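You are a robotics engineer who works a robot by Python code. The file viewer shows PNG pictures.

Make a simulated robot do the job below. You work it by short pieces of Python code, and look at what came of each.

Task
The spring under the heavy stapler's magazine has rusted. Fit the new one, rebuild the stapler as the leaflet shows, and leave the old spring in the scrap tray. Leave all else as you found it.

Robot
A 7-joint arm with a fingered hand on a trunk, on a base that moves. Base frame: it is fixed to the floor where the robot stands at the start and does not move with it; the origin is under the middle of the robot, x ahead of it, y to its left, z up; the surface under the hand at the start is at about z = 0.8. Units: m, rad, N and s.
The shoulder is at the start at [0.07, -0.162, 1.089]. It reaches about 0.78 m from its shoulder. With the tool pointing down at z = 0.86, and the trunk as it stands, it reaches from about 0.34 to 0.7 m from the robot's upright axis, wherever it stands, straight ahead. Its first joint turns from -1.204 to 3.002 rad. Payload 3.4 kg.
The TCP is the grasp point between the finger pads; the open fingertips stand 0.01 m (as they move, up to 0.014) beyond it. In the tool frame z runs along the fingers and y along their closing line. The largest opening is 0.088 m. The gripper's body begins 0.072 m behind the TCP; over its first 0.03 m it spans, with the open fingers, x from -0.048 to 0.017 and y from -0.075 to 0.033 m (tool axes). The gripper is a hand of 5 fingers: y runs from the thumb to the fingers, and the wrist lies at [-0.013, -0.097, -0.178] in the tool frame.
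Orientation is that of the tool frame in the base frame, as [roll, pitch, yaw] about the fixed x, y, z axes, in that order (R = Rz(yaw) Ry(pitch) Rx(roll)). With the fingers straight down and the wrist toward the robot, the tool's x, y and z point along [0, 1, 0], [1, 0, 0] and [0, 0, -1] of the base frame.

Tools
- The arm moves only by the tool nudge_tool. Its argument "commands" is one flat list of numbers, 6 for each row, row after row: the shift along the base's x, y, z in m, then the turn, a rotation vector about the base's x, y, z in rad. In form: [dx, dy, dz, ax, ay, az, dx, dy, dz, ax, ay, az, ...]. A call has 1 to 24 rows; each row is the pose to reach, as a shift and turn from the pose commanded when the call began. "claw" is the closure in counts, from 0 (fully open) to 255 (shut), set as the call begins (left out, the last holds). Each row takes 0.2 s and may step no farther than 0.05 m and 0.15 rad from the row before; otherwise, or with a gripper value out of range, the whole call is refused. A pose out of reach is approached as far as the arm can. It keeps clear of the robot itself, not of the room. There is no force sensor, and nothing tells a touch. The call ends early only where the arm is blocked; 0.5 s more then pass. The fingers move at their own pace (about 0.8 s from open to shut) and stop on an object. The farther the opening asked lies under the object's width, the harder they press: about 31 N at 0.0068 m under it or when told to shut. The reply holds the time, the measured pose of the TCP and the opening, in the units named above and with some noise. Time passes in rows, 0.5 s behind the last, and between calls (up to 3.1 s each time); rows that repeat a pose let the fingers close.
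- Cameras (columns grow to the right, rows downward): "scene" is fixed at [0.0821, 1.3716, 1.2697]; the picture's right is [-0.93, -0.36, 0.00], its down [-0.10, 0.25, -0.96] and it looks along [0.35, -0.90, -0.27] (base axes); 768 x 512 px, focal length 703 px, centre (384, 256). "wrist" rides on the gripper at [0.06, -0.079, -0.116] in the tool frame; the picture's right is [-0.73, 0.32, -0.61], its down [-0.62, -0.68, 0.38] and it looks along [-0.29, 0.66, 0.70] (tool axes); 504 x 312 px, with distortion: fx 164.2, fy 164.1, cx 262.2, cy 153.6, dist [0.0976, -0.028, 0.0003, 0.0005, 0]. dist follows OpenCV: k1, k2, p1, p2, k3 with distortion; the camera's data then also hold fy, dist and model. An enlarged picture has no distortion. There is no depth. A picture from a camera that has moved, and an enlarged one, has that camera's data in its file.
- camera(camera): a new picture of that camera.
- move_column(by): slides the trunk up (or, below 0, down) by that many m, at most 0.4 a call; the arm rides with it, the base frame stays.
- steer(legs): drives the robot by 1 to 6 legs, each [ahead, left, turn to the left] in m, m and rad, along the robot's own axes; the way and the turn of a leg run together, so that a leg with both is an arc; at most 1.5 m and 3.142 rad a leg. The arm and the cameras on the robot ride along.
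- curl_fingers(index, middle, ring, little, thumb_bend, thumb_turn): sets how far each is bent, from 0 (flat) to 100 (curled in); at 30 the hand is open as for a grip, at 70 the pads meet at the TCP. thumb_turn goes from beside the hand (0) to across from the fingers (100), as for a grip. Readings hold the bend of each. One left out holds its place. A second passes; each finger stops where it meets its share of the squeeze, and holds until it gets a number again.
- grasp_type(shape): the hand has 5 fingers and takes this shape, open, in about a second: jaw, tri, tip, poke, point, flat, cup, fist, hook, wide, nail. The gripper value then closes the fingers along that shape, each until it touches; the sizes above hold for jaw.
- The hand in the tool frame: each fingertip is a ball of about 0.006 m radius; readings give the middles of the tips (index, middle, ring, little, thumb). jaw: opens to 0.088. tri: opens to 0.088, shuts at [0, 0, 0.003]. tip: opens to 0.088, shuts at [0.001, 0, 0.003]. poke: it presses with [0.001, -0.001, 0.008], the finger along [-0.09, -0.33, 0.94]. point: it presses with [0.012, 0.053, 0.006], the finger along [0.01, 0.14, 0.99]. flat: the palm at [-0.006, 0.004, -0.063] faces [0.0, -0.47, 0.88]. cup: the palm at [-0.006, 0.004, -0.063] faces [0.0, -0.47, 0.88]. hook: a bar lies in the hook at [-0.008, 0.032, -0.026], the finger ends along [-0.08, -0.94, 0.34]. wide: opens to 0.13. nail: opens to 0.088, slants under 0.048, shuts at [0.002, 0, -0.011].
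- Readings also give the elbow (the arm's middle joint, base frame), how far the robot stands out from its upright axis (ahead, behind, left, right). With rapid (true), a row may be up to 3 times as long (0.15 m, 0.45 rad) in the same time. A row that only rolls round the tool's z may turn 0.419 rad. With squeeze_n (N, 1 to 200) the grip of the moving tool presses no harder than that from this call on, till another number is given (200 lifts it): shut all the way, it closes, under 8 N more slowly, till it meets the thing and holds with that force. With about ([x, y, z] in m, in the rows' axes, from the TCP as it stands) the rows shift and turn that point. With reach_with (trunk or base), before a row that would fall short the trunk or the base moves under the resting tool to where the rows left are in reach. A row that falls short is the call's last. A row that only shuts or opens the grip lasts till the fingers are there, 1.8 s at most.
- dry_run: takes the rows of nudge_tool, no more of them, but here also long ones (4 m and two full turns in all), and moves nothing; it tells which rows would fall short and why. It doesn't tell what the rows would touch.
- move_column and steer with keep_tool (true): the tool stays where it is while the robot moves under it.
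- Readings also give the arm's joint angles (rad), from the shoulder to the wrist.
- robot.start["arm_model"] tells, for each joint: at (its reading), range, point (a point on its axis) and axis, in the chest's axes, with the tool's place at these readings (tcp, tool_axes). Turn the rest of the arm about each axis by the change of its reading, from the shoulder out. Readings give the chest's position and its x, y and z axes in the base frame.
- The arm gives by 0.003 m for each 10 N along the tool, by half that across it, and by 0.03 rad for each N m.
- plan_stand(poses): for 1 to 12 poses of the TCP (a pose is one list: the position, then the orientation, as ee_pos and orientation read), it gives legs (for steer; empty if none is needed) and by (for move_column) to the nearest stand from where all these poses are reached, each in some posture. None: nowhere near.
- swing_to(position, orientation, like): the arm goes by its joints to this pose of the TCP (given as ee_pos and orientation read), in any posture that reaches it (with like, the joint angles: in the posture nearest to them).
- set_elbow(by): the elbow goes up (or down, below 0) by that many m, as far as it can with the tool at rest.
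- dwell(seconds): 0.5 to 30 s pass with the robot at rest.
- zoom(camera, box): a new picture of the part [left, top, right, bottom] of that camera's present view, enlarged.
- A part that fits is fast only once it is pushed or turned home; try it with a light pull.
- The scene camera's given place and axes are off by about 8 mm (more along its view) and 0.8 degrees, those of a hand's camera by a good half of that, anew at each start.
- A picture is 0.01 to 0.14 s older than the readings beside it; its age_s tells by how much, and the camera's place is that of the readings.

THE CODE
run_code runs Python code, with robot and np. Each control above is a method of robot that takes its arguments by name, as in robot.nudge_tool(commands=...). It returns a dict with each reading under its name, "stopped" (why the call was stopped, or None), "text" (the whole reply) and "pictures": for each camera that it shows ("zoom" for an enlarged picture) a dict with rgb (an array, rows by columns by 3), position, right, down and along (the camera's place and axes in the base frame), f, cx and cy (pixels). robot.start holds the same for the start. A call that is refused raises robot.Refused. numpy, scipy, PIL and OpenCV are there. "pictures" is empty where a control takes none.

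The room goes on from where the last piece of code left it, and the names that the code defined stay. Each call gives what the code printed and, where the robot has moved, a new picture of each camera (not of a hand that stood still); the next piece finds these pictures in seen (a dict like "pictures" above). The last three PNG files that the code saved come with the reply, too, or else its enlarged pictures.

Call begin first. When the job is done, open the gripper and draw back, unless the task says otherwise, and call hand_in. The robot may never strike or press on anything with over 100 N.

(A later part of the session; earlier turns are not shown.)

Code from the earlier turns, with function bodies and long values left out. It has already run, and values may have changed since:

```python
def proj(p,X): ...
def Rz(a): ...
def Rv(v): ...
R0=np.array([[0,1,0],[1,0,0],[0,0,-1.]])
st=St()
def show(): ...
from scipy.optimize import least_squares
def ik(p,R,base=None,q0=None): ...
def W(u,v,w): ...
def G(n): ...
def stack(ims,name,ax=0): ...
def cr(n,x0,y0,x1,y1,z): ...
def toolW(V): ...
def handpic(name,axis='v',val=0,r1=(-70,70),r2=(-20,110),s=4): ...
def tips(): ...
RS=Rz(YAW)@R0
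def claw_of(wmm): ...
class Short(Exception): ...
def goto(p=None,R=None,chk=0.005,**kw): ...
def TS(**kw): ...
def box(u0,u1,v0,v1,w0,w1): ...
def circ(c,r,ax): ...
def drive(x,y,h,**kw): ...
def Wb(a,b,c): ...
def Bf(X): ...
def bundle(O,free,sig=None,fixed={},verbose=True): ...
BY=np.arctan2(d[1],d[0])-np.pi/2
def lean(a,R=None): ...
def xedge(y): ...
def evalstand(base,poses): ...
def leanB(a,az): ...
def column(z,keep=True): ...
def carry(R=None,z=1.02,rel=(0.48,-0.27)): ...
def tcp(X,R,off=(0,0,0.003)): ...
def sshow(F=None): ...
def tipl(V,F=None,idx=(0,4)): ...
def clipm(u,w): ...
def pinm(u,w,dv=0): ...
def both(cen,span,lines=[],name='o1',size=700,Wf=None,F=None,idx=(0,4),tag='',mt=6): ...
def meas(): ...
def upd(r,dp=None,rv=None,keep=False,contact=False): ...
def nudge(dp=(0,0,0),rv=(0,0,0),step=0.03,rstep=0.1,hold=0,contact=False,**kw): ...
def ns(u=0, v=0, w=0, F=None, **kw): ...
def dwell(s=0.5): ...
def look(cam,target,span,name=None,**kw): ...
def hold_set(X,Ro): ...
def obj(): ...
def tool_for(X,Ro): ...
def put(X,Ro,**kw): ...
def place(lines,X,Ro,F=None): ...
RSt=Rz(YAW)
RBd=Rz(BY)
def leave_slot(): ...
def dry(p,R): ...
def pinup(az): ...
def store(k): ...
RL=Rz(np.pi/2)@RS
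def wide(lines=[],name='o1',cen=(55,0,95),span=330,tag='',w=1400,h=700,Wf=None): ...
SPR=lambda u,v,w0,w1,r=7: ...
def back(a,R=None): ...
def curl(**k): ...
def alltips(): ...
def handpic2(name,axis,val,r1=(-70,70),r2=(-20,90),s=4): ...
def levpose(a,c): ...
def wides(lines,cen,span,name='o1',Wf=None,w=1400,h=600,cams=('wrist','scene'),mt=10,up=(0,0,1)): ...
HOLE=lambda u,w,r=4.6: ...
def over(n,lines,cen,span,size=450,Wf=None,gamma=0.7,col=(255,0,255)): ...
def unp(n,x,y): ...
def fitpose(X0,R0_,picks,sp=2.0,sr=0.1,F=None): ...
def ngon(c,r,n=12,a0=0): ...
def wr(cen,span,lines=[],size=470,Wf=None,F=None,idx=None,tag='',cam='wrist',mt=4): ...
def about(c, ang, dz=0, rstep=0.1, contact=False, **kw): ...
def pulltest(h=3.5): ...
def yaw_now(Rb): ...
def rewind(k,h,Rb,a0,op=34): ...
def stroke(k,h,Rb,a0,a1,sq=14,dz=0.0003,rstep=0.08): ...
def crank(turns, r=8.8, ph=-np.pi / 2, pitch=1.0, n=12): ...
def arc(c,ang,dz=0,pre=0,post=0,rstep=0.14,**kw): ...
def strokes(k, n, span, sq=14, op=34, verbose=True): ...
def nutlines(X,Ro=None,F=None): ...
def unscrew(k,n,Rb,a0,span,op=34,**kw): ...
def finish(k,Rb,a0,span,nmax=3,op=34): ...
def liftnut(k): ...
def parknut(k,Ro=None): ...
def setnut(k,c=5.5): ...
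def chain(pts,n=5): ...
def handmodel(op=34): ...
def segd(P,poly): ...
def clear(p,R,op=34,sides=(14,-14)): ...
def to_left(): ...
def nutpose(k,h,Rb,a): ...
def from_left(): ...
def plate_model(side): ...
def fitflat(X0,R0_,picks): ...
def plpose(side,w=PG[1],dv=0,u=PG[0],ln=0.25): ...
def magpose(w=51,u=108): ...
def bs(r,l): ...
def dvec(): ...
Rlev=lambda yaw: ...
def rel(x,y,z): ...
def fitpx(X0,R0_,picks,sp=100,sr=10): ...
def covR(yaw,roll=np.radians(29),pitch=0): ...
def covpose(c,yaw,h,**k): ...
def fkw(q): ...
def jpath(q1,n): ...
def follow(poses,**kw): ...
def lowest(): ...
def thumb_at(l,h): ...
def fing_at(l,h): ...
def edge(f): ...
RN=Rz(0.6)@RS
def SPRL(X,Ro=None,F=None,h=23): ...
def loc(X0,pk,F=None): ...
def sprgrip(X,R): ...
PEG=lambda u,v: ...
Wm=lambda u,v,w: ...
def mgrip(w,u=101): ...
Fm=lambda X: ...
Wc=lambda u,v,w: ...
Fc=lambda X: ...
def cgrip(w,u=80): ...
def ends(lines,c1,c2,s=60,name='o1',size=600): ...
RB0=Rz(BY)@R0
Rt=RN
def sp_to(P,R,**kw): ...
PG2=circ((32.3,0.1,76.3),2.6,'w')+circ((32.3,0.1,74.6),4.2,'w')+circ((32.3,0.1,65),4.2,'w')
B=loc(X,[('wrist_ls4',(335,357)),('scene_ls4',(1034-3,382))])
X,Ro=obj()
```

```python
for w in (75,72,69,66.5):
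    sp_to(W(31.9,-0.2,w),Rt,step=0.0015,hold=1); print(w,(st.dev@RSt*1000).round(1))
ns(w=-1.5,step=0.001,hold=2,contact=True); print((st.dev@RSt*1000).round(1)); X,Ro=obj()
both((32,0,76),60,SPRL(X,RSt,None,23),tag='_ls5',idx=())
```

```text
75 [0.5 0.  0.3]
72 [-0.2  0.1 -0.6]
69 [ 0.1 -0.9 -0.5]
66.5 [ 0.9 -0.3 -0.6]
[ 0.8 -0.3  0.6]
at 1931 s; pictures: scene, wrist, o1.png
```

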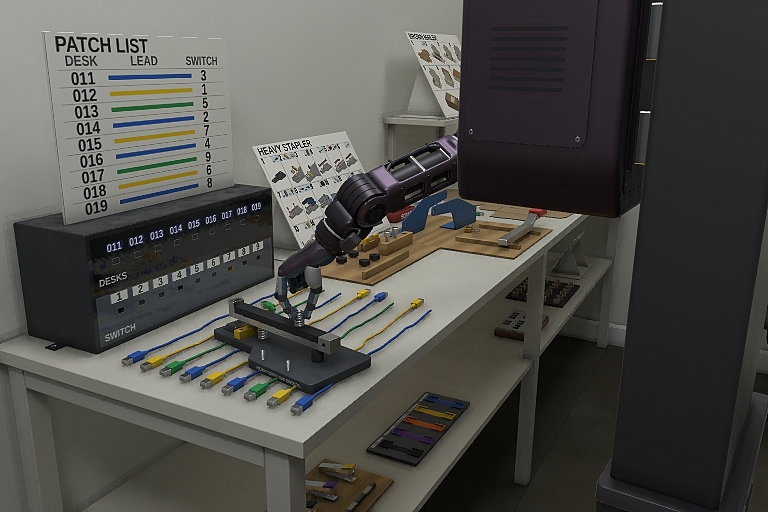

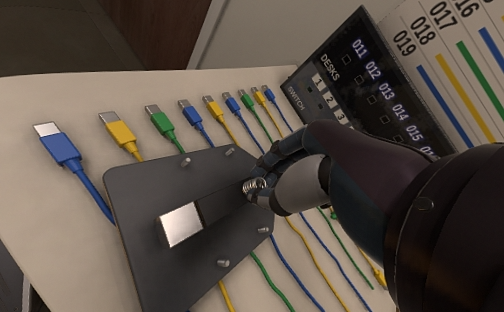

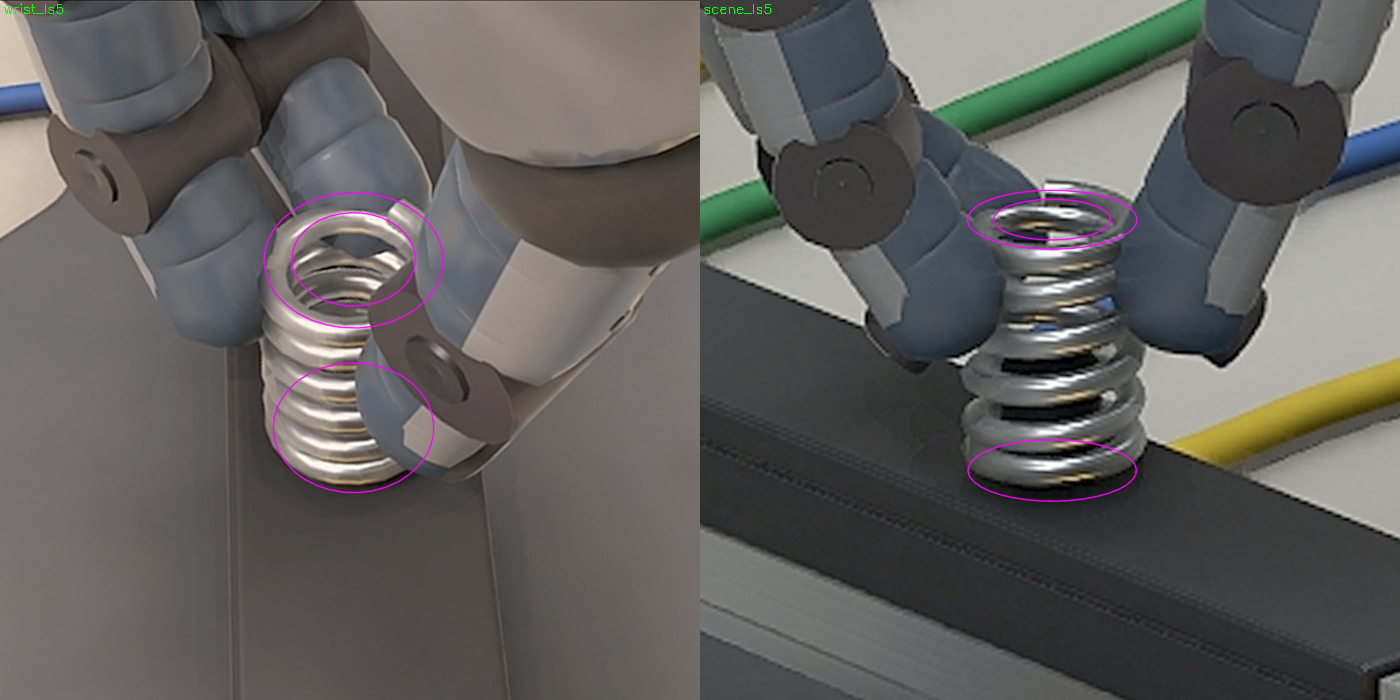

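```python
nudge(claw=claw_of(18),hold=2); nudge(claw=claw_of(28),hold=2)
ns(w=28,step=0.005,hold=1)
both((32,0,76),60,SPRL(W(32.3,0.1,65),RSt,None,23),tag='_ls6',idx=())
RBL=Rz(np.pi/2)@RB0; RBR=Rz(-np.pi/2)@RB0
def pitch(R,a): return R@Rv(np.array([0,a,0]))     # a>0: the fingers swing toward the tool's +x (index side)
print('final A',[ (b,evalstand(b,[(W(188,0,85),pitch(RL,-np.radians(al))) for al in (40,50,60)])) for b in [(0.125,0.63,-0.14,1.28),(0.15,0.6,-0.14,1.25),(0.15,0.55,-0.14,1.22),(0.15,0.5,-0.14,1.22)]])
for b in [(0.0,-0.16,-0.135,1.24),(0.0,-0.25,-0.135,1.24),(-0.02,-0.32,-0.135,1.24)]:
    print(b,'pick1',evalstand(b,[(Wb(-90,-310,15),pitch(Rz(0.14)@RBL,-np.radians(al))) for al in (15,25,35)]),
      'RS pick2',evalstand(b,[(Wb(-170,-290,15),pitch(Rz(y)@RB0,np.radians(al))) for y in (0,0.5) for al in (30,40)]),
      'RL pick2',evalstand(b,[(Wb(-170,-290,15),pitch(RBL,np.radians(al))) for al in (30,40)]))
```

```text
final A [((0.125, 0.63, -0.14, 1.28), [1.0, 1.05, 1.06]), ((0.15, 0.6, -0.14, 1.25), [0.91, 0.86, 0.85]), ((0.15, 0.55, -0.14, 1.22), [0.79, 0.74, 0.73]), ((0.15, 0.5, -0.14, 1.22), [0.73, 0.73, 0.73])]
(0.0, -0.16, -0.135, 1.24) pick1 [0.29, 0.4, 0.68] RS pick2 [0.94, 0.91, 0.55, 0.38] RL pick2 [-2.57, -5.62]
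(0.0, -0.25, -0.135, 1.24) pick1 [0.47, 0.58, 0.68] RS pick2 [0.76, 0.85, 0.79, 0.58] RL pick2 [0.0, -2.87]
(-0.02, -0.32, -0.135, 1.24) pick1 [0.53, 0.67, 0.83] RS pick2 [0.75, 0.83, 0.88, 0.72] RL pick2 [0.01, -2.66]
at 1935 s; pictures: scene, wrist, o1.png
```

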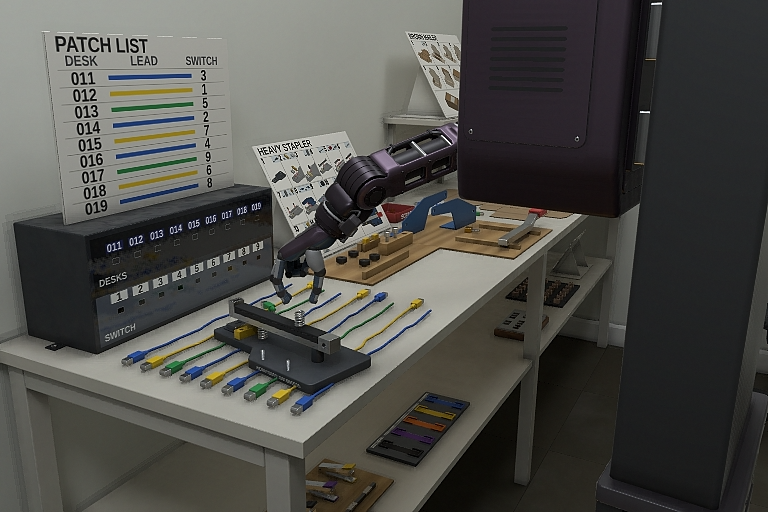

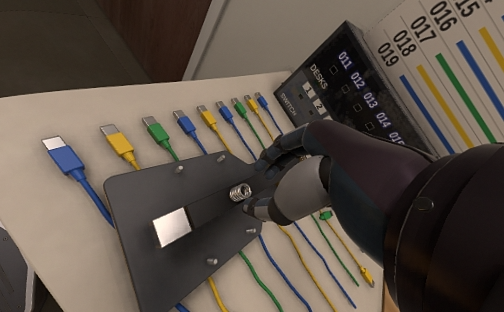

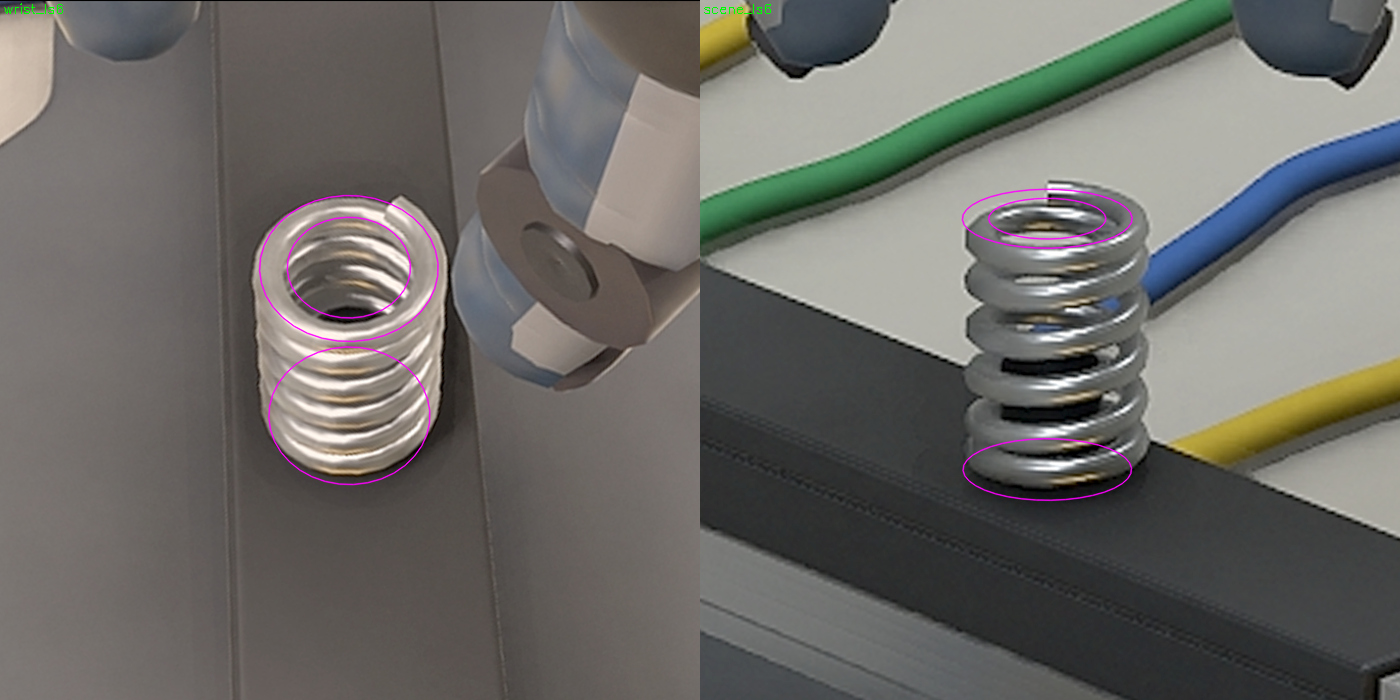

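```python
def drv(hh=16,hw=10,ht=6,bl=20,bw=6,bt=1.5): return box(-ht,ht,-hw,hw,0,hh)+box(-bt,bt,-bw,bw,-bl,0)
RD0=np.array([[0,0,1],[0,1,0],[-1,0,0.]])
def dpk(d):
    hh,hw,ht,bl,bw,bt=d
    return [((-ht,hw,0),'FB1',(331,338)),((-ht,hw,hh),'FB1',(414,330)),((-ht,-hw,hh),'FB1',(432,434)),((-ht,-hw,0),'FB1',(349,445)),((-bt,bw,-bl),'FB1',(229,375)),((-bt,-bw,-bl),'FB1',(238,437)),
    ((-ht,hw,0),'FB2',(345,341)),((-ht,hw,hh),'FB2',(419,333)),((-ht,-hw,hh),'FB2',(440,438)),((-ht,-hw,0),'FB2',(367,453)),((-bt,bw,-bl),'FB2',(241,381)),((-bt,-bw,-bl),'FB2',(251,446)),((ht,hw,0),'FB2',(313,345)),((ht,-hw,0),'FB2',(331,447)),
    ((-bt,bw,-bl),'wrist_ls3',(632,527)),((-bt,-bw,-bl),'wrist_ls3',(694,466)),((bt,bw,-bl),'wrist_ls3',(631,541)),((-ht,-hw,0),'wrist_ls3',(581,324)),((-ht,hw,0),'wrist_ls3',(476,420)),((ht,hw,0),'wrist_ls3',(474,479))]
def fD(x):
    X=Wb(*x[:3]); Ro=Rz(BY+x[3])@RD0; r=[]
    for m,n,xy in dpk(x[4:]):
        V=G(n); P=X+Ro@np.array(m)/1000; r.append((proj(V,P)[0]-unp(n,*xy))*np.linalg.norm(P-V['position'])/V['f']*1000)
    return np.concatenate(r)
s=least_squares(fD,[-98,-310,14,0.14,16,10,6,20,6,1.5]); print(s.x.round(2),s.fun.round(1))
Xd=Wb(*s.x[:3]); Rd=Rz(BY+s.x[3])@RD0; dyaw=s.x[3]
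DRV=drv()
goto(W(32,0,190),step=0.03); carry(Rz(0.5)@RB0)
upd(robot.grasp_type(shape='tip'),keep=True); nudge(claw=claw_of(32))
drive(-0.02,-0.28,-0.135); column(1.24); show()
Rd1=pitch(Rz(dyaw)@RBL,-np.radians(25))
def dgrip(X,Ro,R,up=0,z=8): return tcp(X+Ro@np.array([0,0,z])/1000+np.array([0,0,up/1000]),R,(0.0005,0,0.003)),R
goto(Wb(-150,-310,200)); goto(Wb(-130,-310,170),Rd1); sshow(Bf); alltips()
goto(*dgrip(Xd,Rd,Rd1,55),step=0.02,hold=1); sshow(Bf)
both((-95,-310,30),130,place(DRV,Xd,Rd,Bf),Wf=Wb,F=Bf,tag='_d1')
```

```text
[ -98.19 -309.08   14.16    0.14   17.36   10.95    6.49   22.45    6.56    1.62] [ 0.5  1.2  0.2  0.4  0.4  0.6  0.4  0.6 -0.1  0.3  0.   0.2 -0.3  0.2 -0.4 -0.7 -0.3 -0.4 -0.6 -0.8 -0.6 -0.5 -0.3 -0.6 -0.5 -0.9 -0.1 -0.5  0.1
 -0.4  0.3 -0.7 -0.2 -0.5  0.5 -0.2 -0.1 -0.1 -0.6 -0.4]
t 1949.3 p [ 0.4161 -0.6114  1.0208] rpy [3.14, -0.003, 2.006] w 0.0328 q [ 1.368  1.307 -1.477  1.911  1.464 -0.846  0.042] base [-0.0249, -0.2829, -0.131] chest z 1.2418
tcp [-130.4 -308.9  169.5] idx [-132.4 -287.2  167. ] mid [-139.2 -313.4  208. ] th [-126.7 -330.7  167.6] w 32.8 q [ 1.28  0.93 -1.51  1.71  1.8  -0.75 -1.29]
[[0.1, 21.8, 2.8], [-7.7, -3.1, -38.9], [-21.3, -6.5, -45.7], [-29.6, -6.2, -52.4], [0.4, -22.1, 1.9]] [55.0, 93.0, 95.0, 96.0, 55.0, 100.0]
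tcp [ -91.2 -308.5   72.2] idx [ -93.1 -286.7   69.6] mid [-100.1 -312.8  110.7] th [ -87.7 -330.3   70.4] w 32.8 q [ 1.09  0.74 -1.48  1.32  1.91 -0.7  -1.62]
at 1956 s; pictures: scene, wrist, o1.png
```

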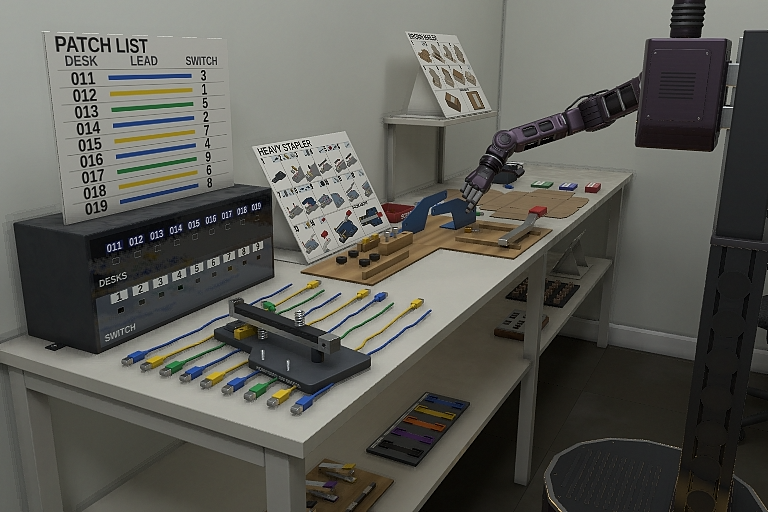

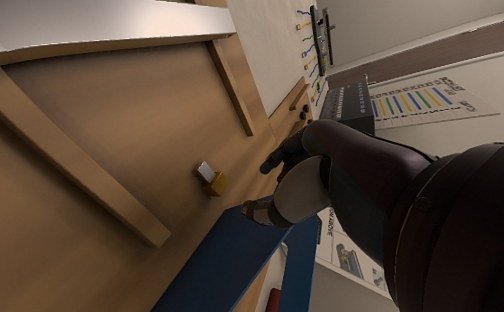

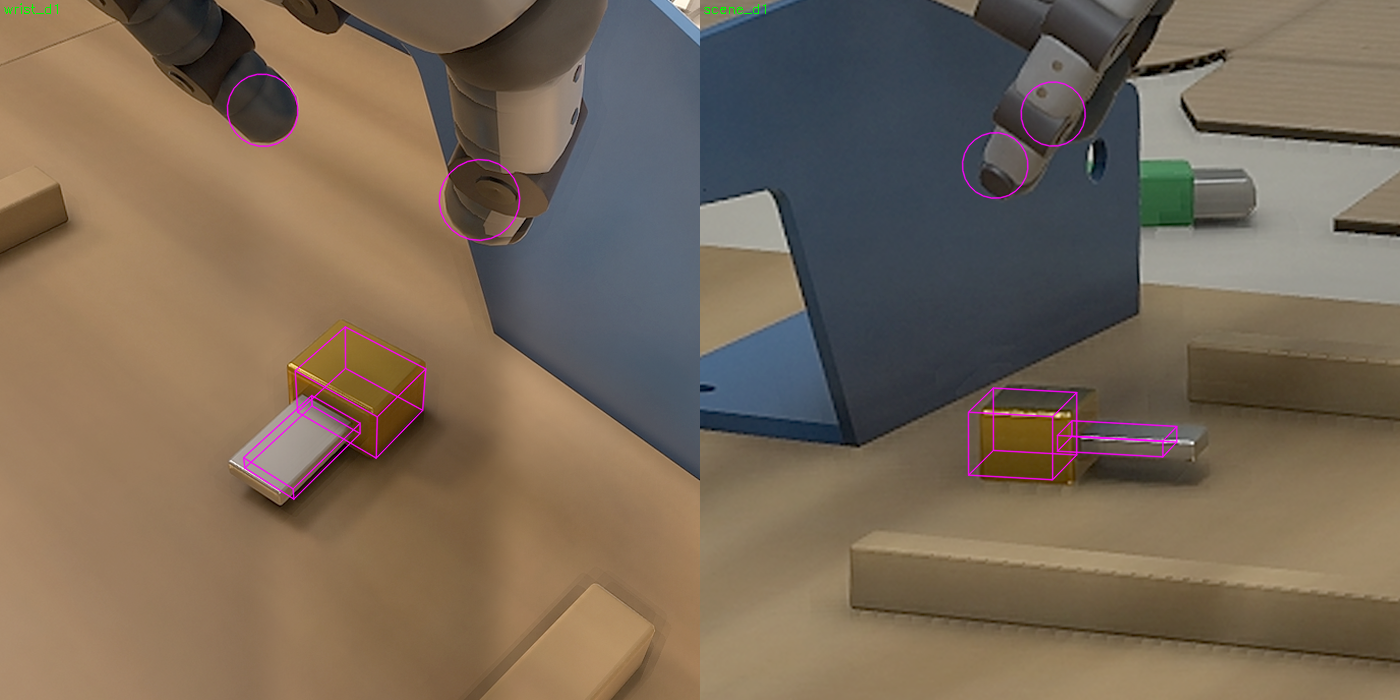

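```python
_dpk=dpk
def dpk(d):
    hh,hw,ht,bl,bw,bt=d
    n='wrist_d1'
    return [((-ht,hw,0),n,(287,364)),((-ht,hw,hh),n,(344,319)),((-ht,-hw,hh),n,(427,364)),((-ht,-hw,0),n,(376,413)),((ht,-hw,0),n,(376,459)),((ht,-hw,hh),n,(425,410)),((-bt,bw,-bl),n,(228,463)),((-bt,-bw,-bl),n,(279,494)),((bt,-bw,-bl),n,(280,506))]+_dpk(d)
s=least_squares(fD,s.x); print(s.x.round(2),s.fun.round(1))
Xd=Wb(*s.x[:3]); Rd=Rz(BY+s.x[3])@RD0; dyaw=s.x[3]; DD=(17.5,11,6.75,22.5,6.5,1.9); DRV=drv(*DD)
nudge(claw=claw_of(36))
goto(*dgrip(Xd,Rd,Rd1,20,8.7),step=0.01); goto(*dgrip(Xd,Rd,Rd1,8,8.7),step=0.005,hold=1); sshow(Bf)
both((-95,-310,20),90,place(DRV,Xd,Rd,Bf),Wf=Wb,F=Bf,tag='_d2')
```

```text
[ -98.59 -308.85   14.9     0.13   17.14   10.84    6.59   22.45    6.4     1.71] [ 0.4 -0.  -0.2 -0.3  0.7 -0.2  0.4  0.2  0.2  0.2  0.4 -0.3  0.2 -0.4  0.6  0.2  0.6  0.1  0.3  1.1 -0.1  0.5 -0.1  0.5  0.1  0.4 -0.4  0.2 -0.4
 -0.3 -0.1  0.  -0.4 -0.7 -0.5 -0.6 -0.6 -1.1 -0.6 -0.7 -0.3 -1.  -0.4 -1.  -0.2 -0.8  0.3 -0.5  0.4 -0.6 -0.1 -0.5  0.7 -0.3  0.1 -0.4 -0.4 -0.4]
tcp [ -90.6 -307.7   26. ] idx [ -92.3 -283.4   23. ] mid [ -99.6 -312.1   64.5] th [ -86.9 -332.8   24.2] w 36.2 q [ 0.98  0.66 -1.42  1.17  1.94 -0.68 -1.76]
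at 1959 s; pictures: scene, wrist, o1.png
```

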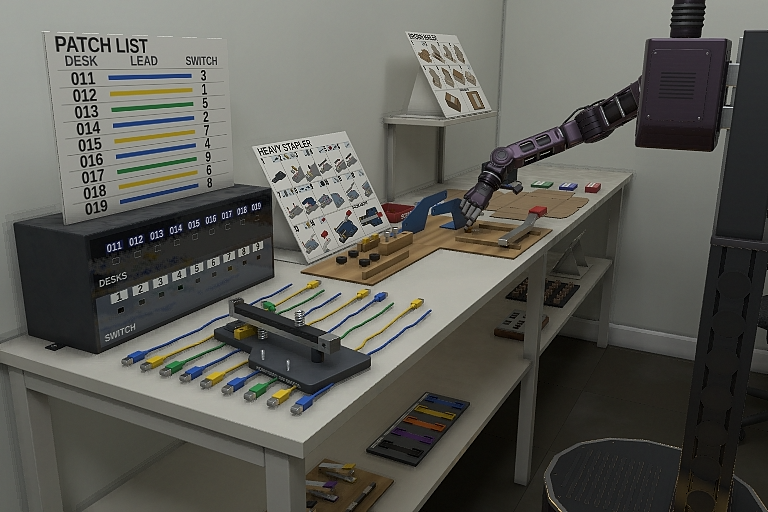

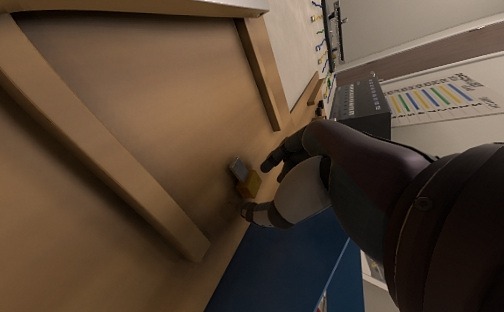

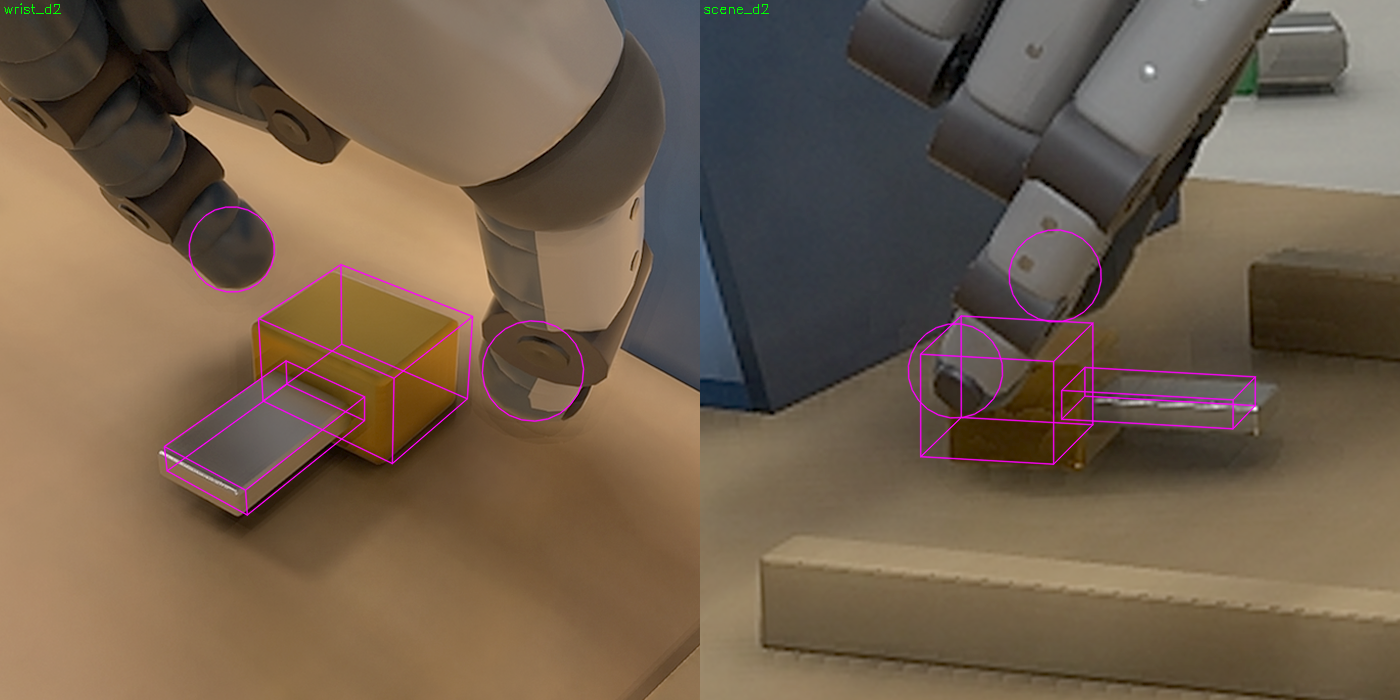

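```python
Xd=Xd+RBd@np.array([-0.0012,0,-0.0002])
goto(*dgrip(Xd,Rd,Rd1,0.6,8.0),step=0.003,hold=1); sshow(Bf); print((st.dev@RBd*1000).round(1))
nudge(claw=claw_of(27),hold=2); nudge(claw=255,squeeze_n=12,hold=4); sshow(Bf); alltips()
hold_set(Xd,Rd)
nudge((0,0,0.006),step=0.002); nudge((-0.01,0,0.02),step=0.01,hold=1)
X,Ro=obj()
both(tuple(Bf(X)),90,place(DRV,X,Ro,Bf),Wf=Wb,F=Bf,tag='_d3')
```

```text
tcp [ -92.7 -308.1   18.1] idx [ -94.4 -283.8   15.1] mid [-101.6 -312.5   56.6] th [ -88.8 -333.2   16.3] w 36.2 q [ 0.96  0.65 -1.41  1.15  1.95 -0.68 -1.8 ]
[ 0.  -0.7 -0.5]
tcp [ -92.7 -308.1   18.1] idx [ -95.1 -294.7   14.9] mid [-105.5 -312.4   64.5] th [ -89.9 -322.6   16.3] w 17.0 q [ 0.96  0.65 -1.41  1.15  1.95 -0.68 -1.8 ]
[[1.9, 13.6, 2.7], [-7.5, -2.5, -47.7], [-20.7, -4.9, -53.8], [-31.1, -4.6, -58.2], [0.1, -14.8, 1.9]] [62.0, 100.0, 100.0, 100.0, 63.0, 100.0]
at 1965 s; pictures: scene, wrist, o1.png
```

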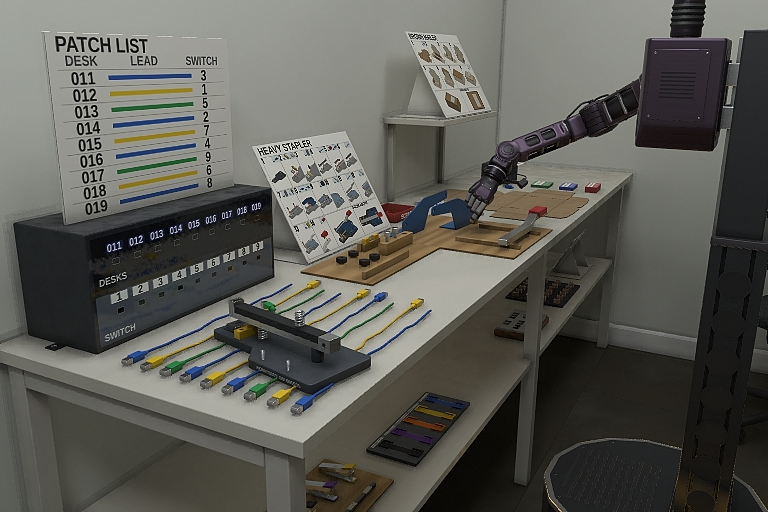

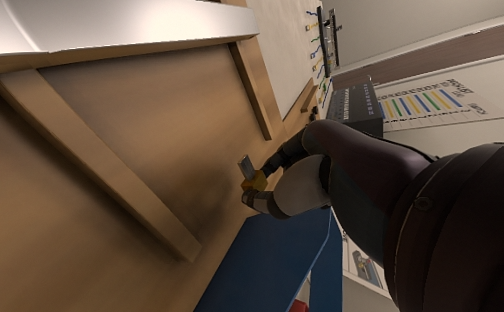

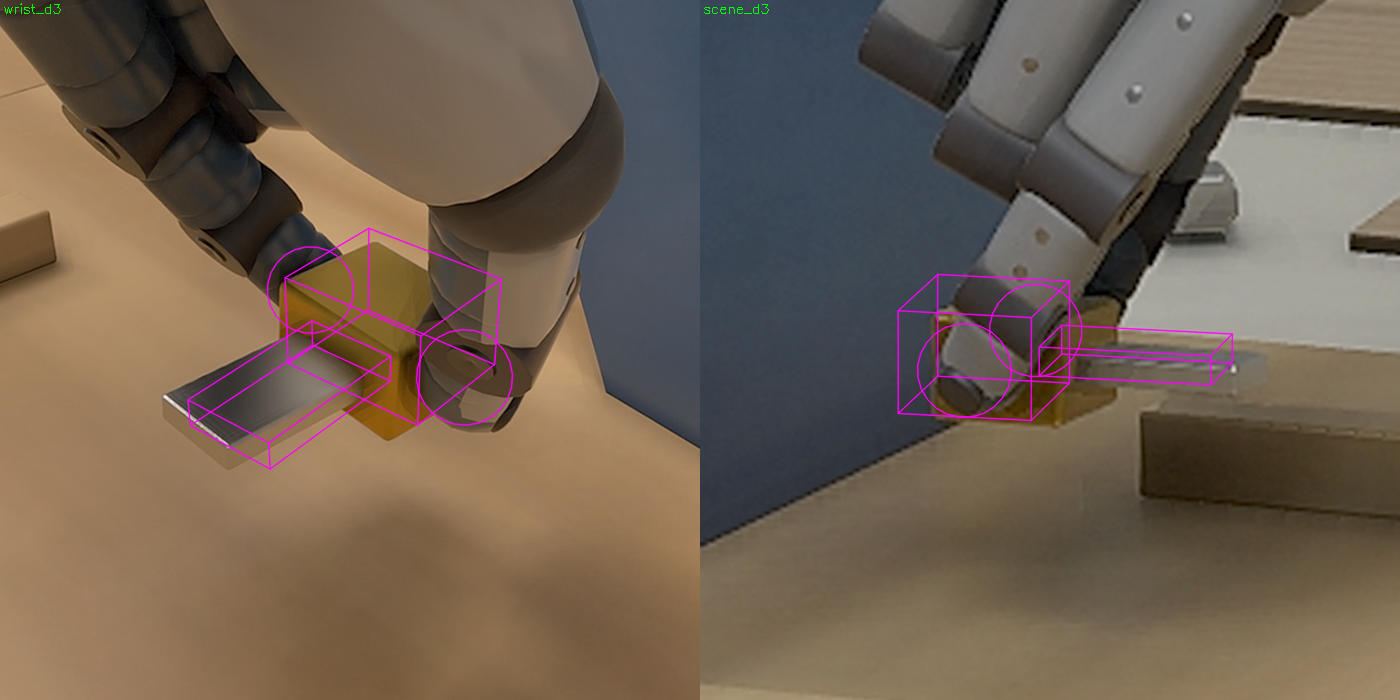

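```python
Xn,Rn=fitpose(X,Ro,[((-1.9,6.5,-22.5),'wrist_d3',(163,396)),((-1.9,-6.5,-22.5),'wrist_d3',(228,446)),((1.9,-6.5,-22.5),'wrist_d3',(228,471)),((1.9,6.5,-22.5),'wrist_d3',(165,420)),((-6.75,11,0),'wrist_d3',(278,290)),((-6.75,11,17.5),'wrist_d3',(373,239)),((6.75,-11,0),'wrist_d3',(388,442)),((-6.75,-11,0),'wrist_d3',(398,354))],sp=1.5,sr=0.2,F=RBd)
hold_set(Xn,Rn)
Rd2=Rz(BY+0.25-np.pi/2)@RD0; Xd2=Wb(-150,-268,15)
b=tuple(st.r['robot x, y, heading'])+(st.r['chest position'][2],)
q=st.q.copy()
for f_ in np.linspace(0,1,6):
    p,R=tool_for(Xd2+np.array([0,0,0.06]),Rz((1-f_)*1.4)@Rd2); q,e,m=ik(p,R,b,q); print(q.round(2),round(e,3),round(m,2))
q,e,m=ik(*tool_for(Xd2,Rd2),b,q); print(q.round(2),round(e,3),round(m,2))
for al in (0,20,40):
    q,e,m=ik(Xd2,pitch(Rz(0.25)@RB0,np.radians(al)),b,q); print(q.round(2),round(e,3),round(m,2))
```

```text
shift [-1.15  1.88 -2.24] rot deg [ 1.1   0.79 -7.48] res mm [-0.17  0.01  0.04  0.02  0.18  0.07 -0.17  0.11  0.02 -0.75  0.01  0.39  0.42 -0.   -0.28  0.11]
[ 0.95  0.79 -1.33  1.62  1.58 -0.73 -1.35] 0.0 0.68
[ 0.85  0.81 -1.25  1.75  1.14 -0.7  -0.8 ] 0.0 0.72
[ 0.82  0.8  -1.25  1.85  0.72 -0.78 -0.24] 0.0 0.64
[ 0.94  0.77 -1.45  1.91  0.42 -0.92  0.32] 0.0 0.5
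[ 1.19  0.69 -1.79  1.93  0.32 -1.11  0.85] 0.0 0.31
[ 1.45  0.5  -2.15  1.9   0.44 -1.24  1.35] 0.001 0.17
[ 1.19  0.51 -1.98  1.73  0.27 -1.21  1.24] 0.001 0.2
[ 0.92  0.68 -1.56  1.71  0.38 -0.91  1.17] 0.0 0.5
[ 0.76  0.76 -1.33  1.61  0.74 -0.57  0.9 ] 0.0 0.85
[ 0.49  0.68 -0.88  1.4   1.5  -0.56  0.08] 0.0 0.85
at 1965 s; pictures: none, as the robot has not moved
```

```python
Rd2=Rz(BY+0.35-np.pi/2)@RD0; Xd2=Wb(-150,-268,15)
put(Wb(-140,-290,75),Rz(1.2)@Rd2,step=0.02); put(Xd2+np.array([0,0,0.05]),Rd2,step=0.02); sshow(Bf)
put(Xd2+np.array([0,0,0.008]),Rd2,step=0.008); put(Xd2+np.array([0,0,0.0]),Rd2,step=0.002,hold=2); print((st.dev@RBd*1000).round(1)); sshow(Bf)
X,Ro=obj()
both(tuple(Bf(X)),90,place(DRV,X,Ro,Bf),Wf=Wb,F=Bf,tag='_d4')
```

```text
tcp [-148.1 -277.3   71.7] idx [-134.  -271.8   67.7] mid [-156.2 -264.7  118.6] th [-159.9 -284.5   69.4] w 15.2 q [ 0.79  0.6  -1.29  1.88  0.2  -1.35  0.63]
[ 0.4  0.7 -0.1]
tcp [-148.  -275.8   20.7] idx [-135.2 -271.4   16.2] mid [-156.  -263.2   67.6] th [-159.8 -283.6   19.1] w 15.2 q [ 0.72  0.56 -1.31  1.74  0.1  -1.22  0.66]
at 1972 s; pictures: scene, wrist, o1.png
```

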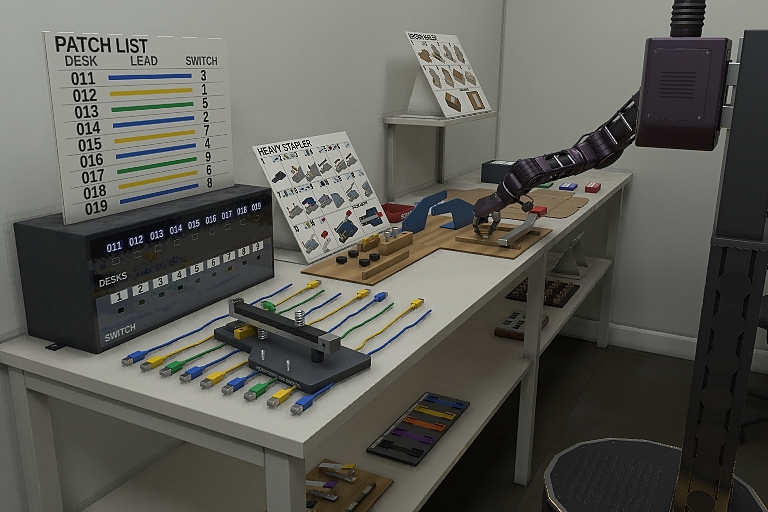

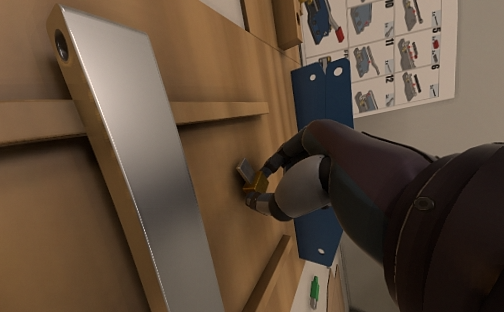

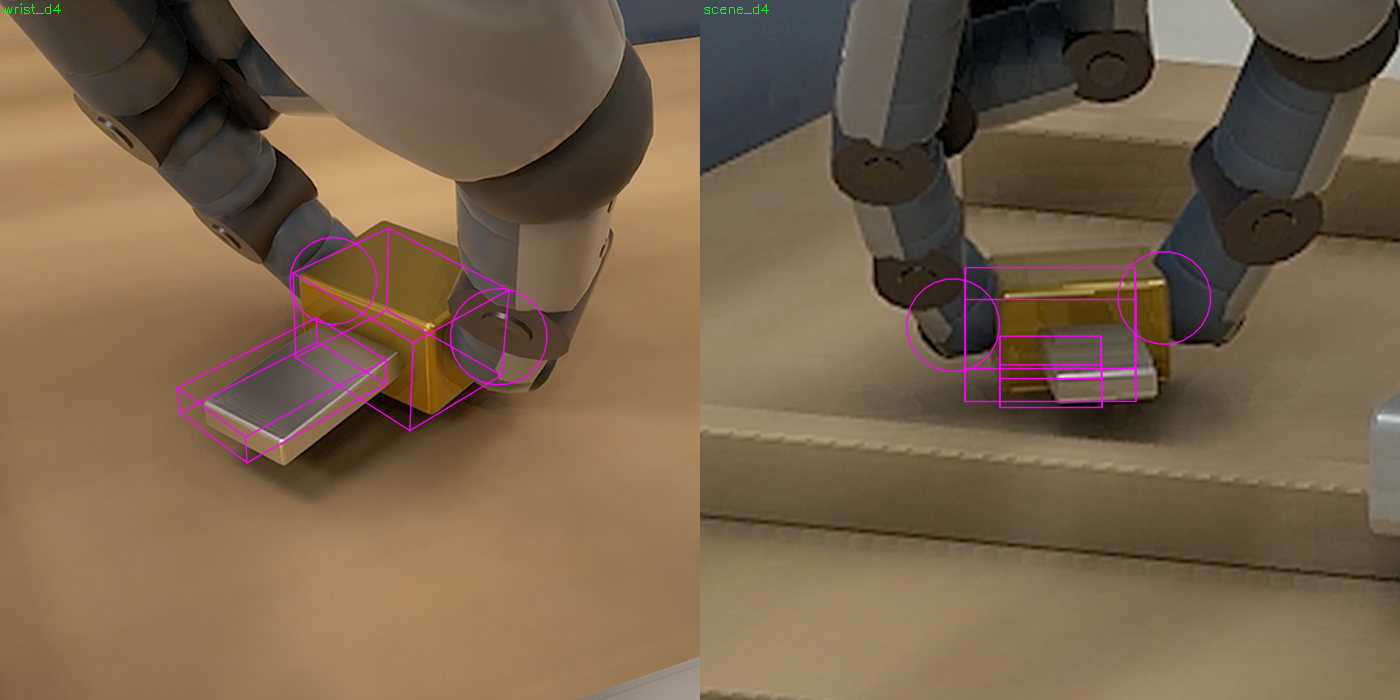

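```python
nudge((0,0,-0.002),step=0.001,hold=2,contact=True); print((st.dev@RBd*1000).round(1))
nudge(claw=claw_of(24),hold=2); nudge(claw=claw_of(36),hold=2)
nudge((0,0,0.03),step=0.008)
Xd=Wb(-151.5,-268.5,15); Rd=Rz(BY+0.35+0.12-np.pi/2)@RD0
Rd3=pitch(Rz(0.47)@RB0,np.radians(38))
goto(*dgrip(Xd,Rd,pitch(Rz(0.47)@RB0,0),45,8.0)); 
both(tuple(Bf(Xd)),90,place(DRV,Xd,Rd,Bf),Wf=Wb,F=Bf,tag='_d5')
goto(*dgrip(Xd,Rd,Rd3,30,8.0),hold=1); sshow(Bf)
both(tuple(Bf(Xd)),90,place(DRV,Xd,Rd,Bf),Wf=Wb,F=Bf,tag='_d6',name='o2')
```

```text
[-0.6  0.3  0.9]
tcp [-147.2 -278.8   46.4] idx [-126.8 -265.4   43.1] mid [-135.9 -305.7   73. ] th [-168.9 -289.2   44.8] w 34.6 q [ 0.67  0.71 -0.99  1.33  1.75 -0.74 -0.18]
at 1981 s; pictures: scene, wrist, o1.png, o2.png
```

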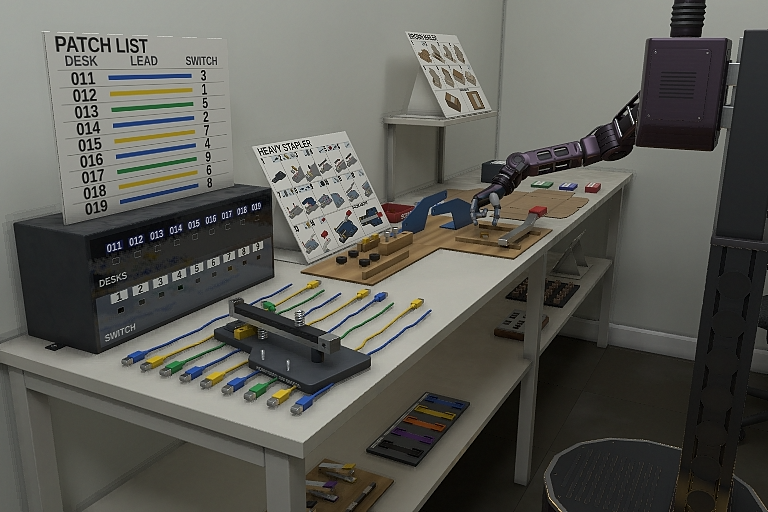

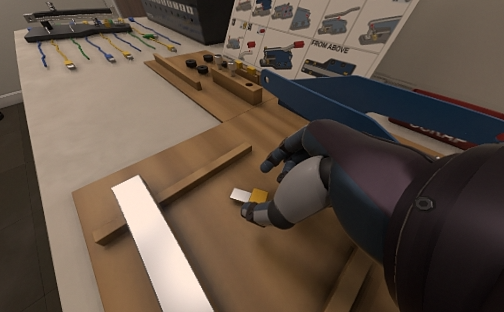

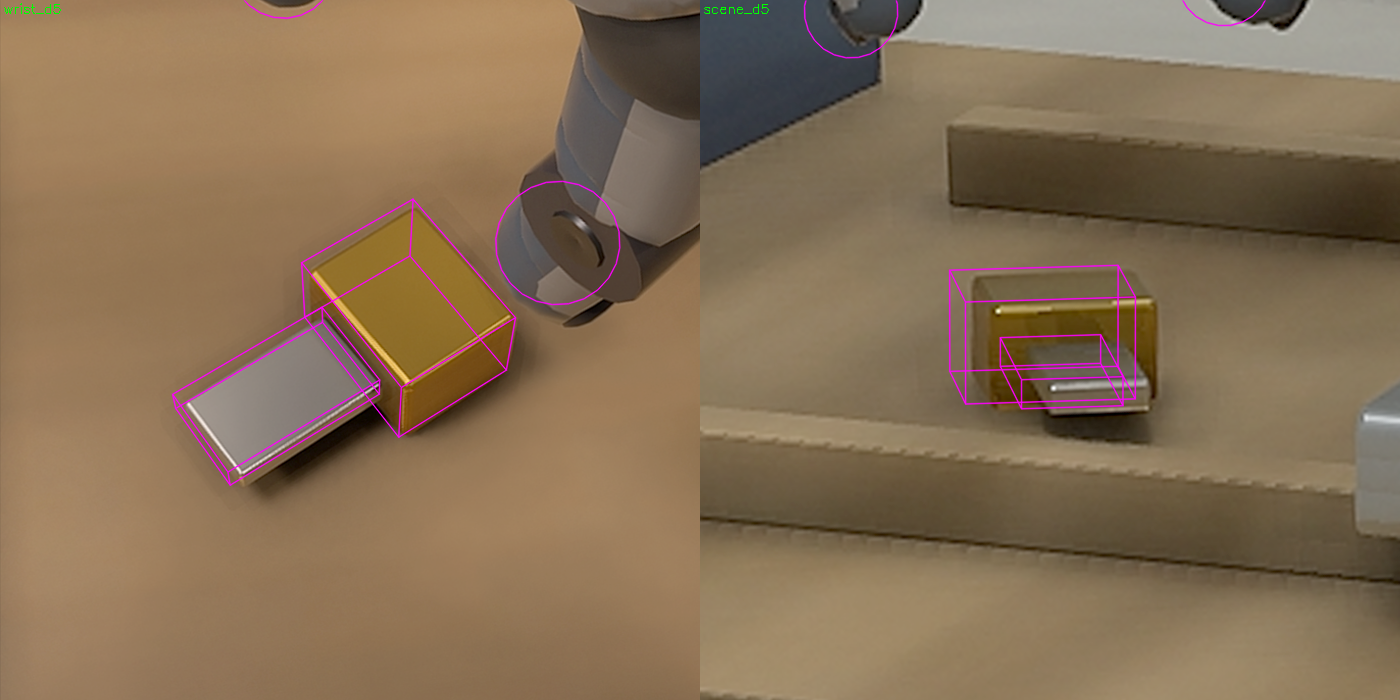

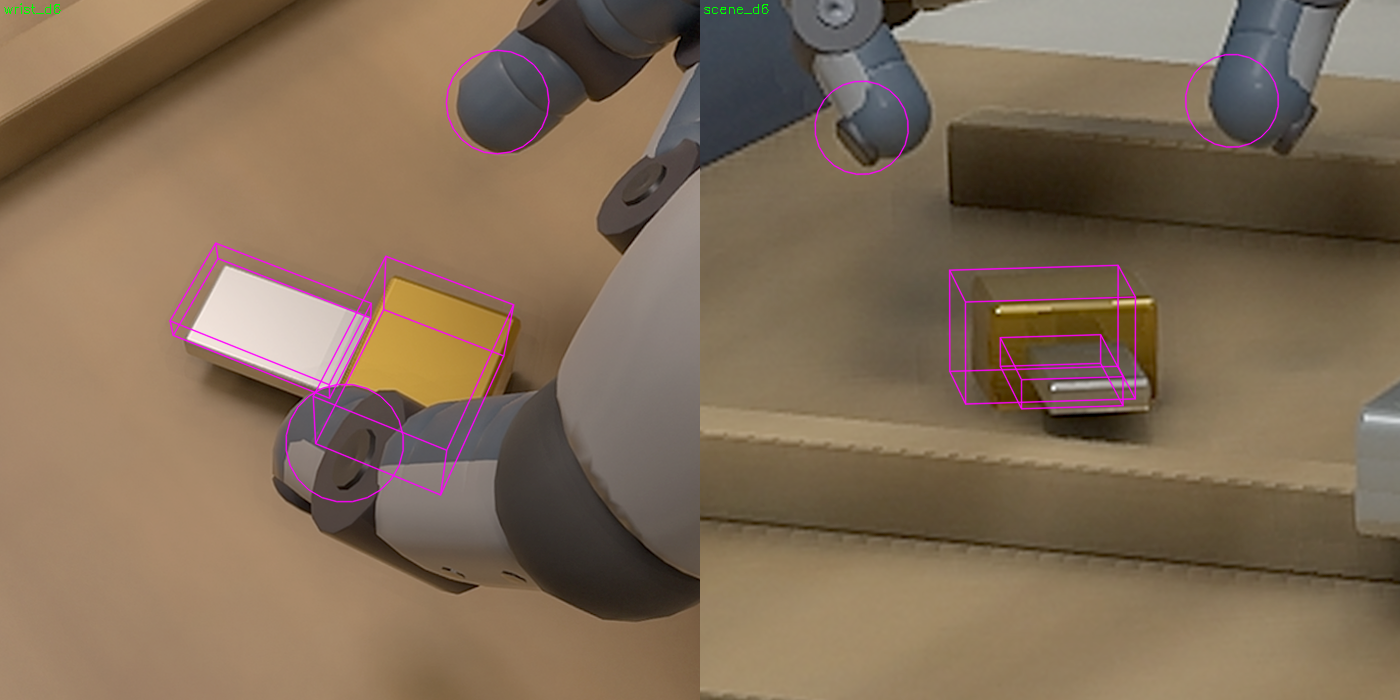

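```python
hh,hw,ht,bl,bw,bt=DD
Xd,Rd=fitflat(Xd+np.array([0,0,-0.0003]),Rd,[((-bt,bw,-bl),'wrist_d5',(185,404)),((-bt,-bw,-bl),'wrist_d5',(241,476)),((-ht,hw,0),'wrist_d5',(309,271)),((-ht,-hw,0),'wrist_d5',(406,388)),((-ht,-hw,hh),'wrist_d5',(516,316)),((-ht,hw,hh),'wrist_d5',(418,205)),
 ((-bt,bw,-bl),'wrist_d6',(224,264)),((-bt,-bw,-bl),'wrist_d6',(185,341)),((-ht,hw,0),'wrist_d6',(393,273)),((-ht,hw,hh),'wrist_d6',(520,319))])
yw=np.arctan2(*(-(Rd[:,2]))[[1,0]])-np.pi/2; print(yw-BY)
Rd3=pitch(Rz(yw)@R0,np.radians(38))
goto(*dgrip(Xd,Rd,Rd3,8,9.0),step=0.008); goto(*dgrip(Xd,Rd,Rd3,0.3,9.0),step=0.003,hold=2); sshow(Bf); print((st.dev@RBd*1000).round(1))
both(tuple(Bf(Xd)),70,place(DRV,Xd,Rd,Bf),Wf=Wb,F=Bf,tag='_d7')
```

```text
flat shift [-0.4 -1.6  0. ] deg 1.2 res [ 0.2 -0.5  0.4  0.1  0.4 -0.7  1.2  0.1  1.4  0.1  0.5 -0.6 -0.9 -1.1 -1.5 -0.8 -0.5 -0.8 -0.2 -0.8  0. ]
0.4909093026919391
tcp [-146.5 -279.8   17.3] idx [-126.4 -266.    14. ] mid [-134.7 -306.3   44.1] th [-168.  -290.6   15.8] w 34.6 q [ 0.64  0.64 -0.96  1.19  1.79 -0.77 -0.33]
[0.4 0.6 0.8]
at 1984 s; pictures: scene, wrist, o1.png
```

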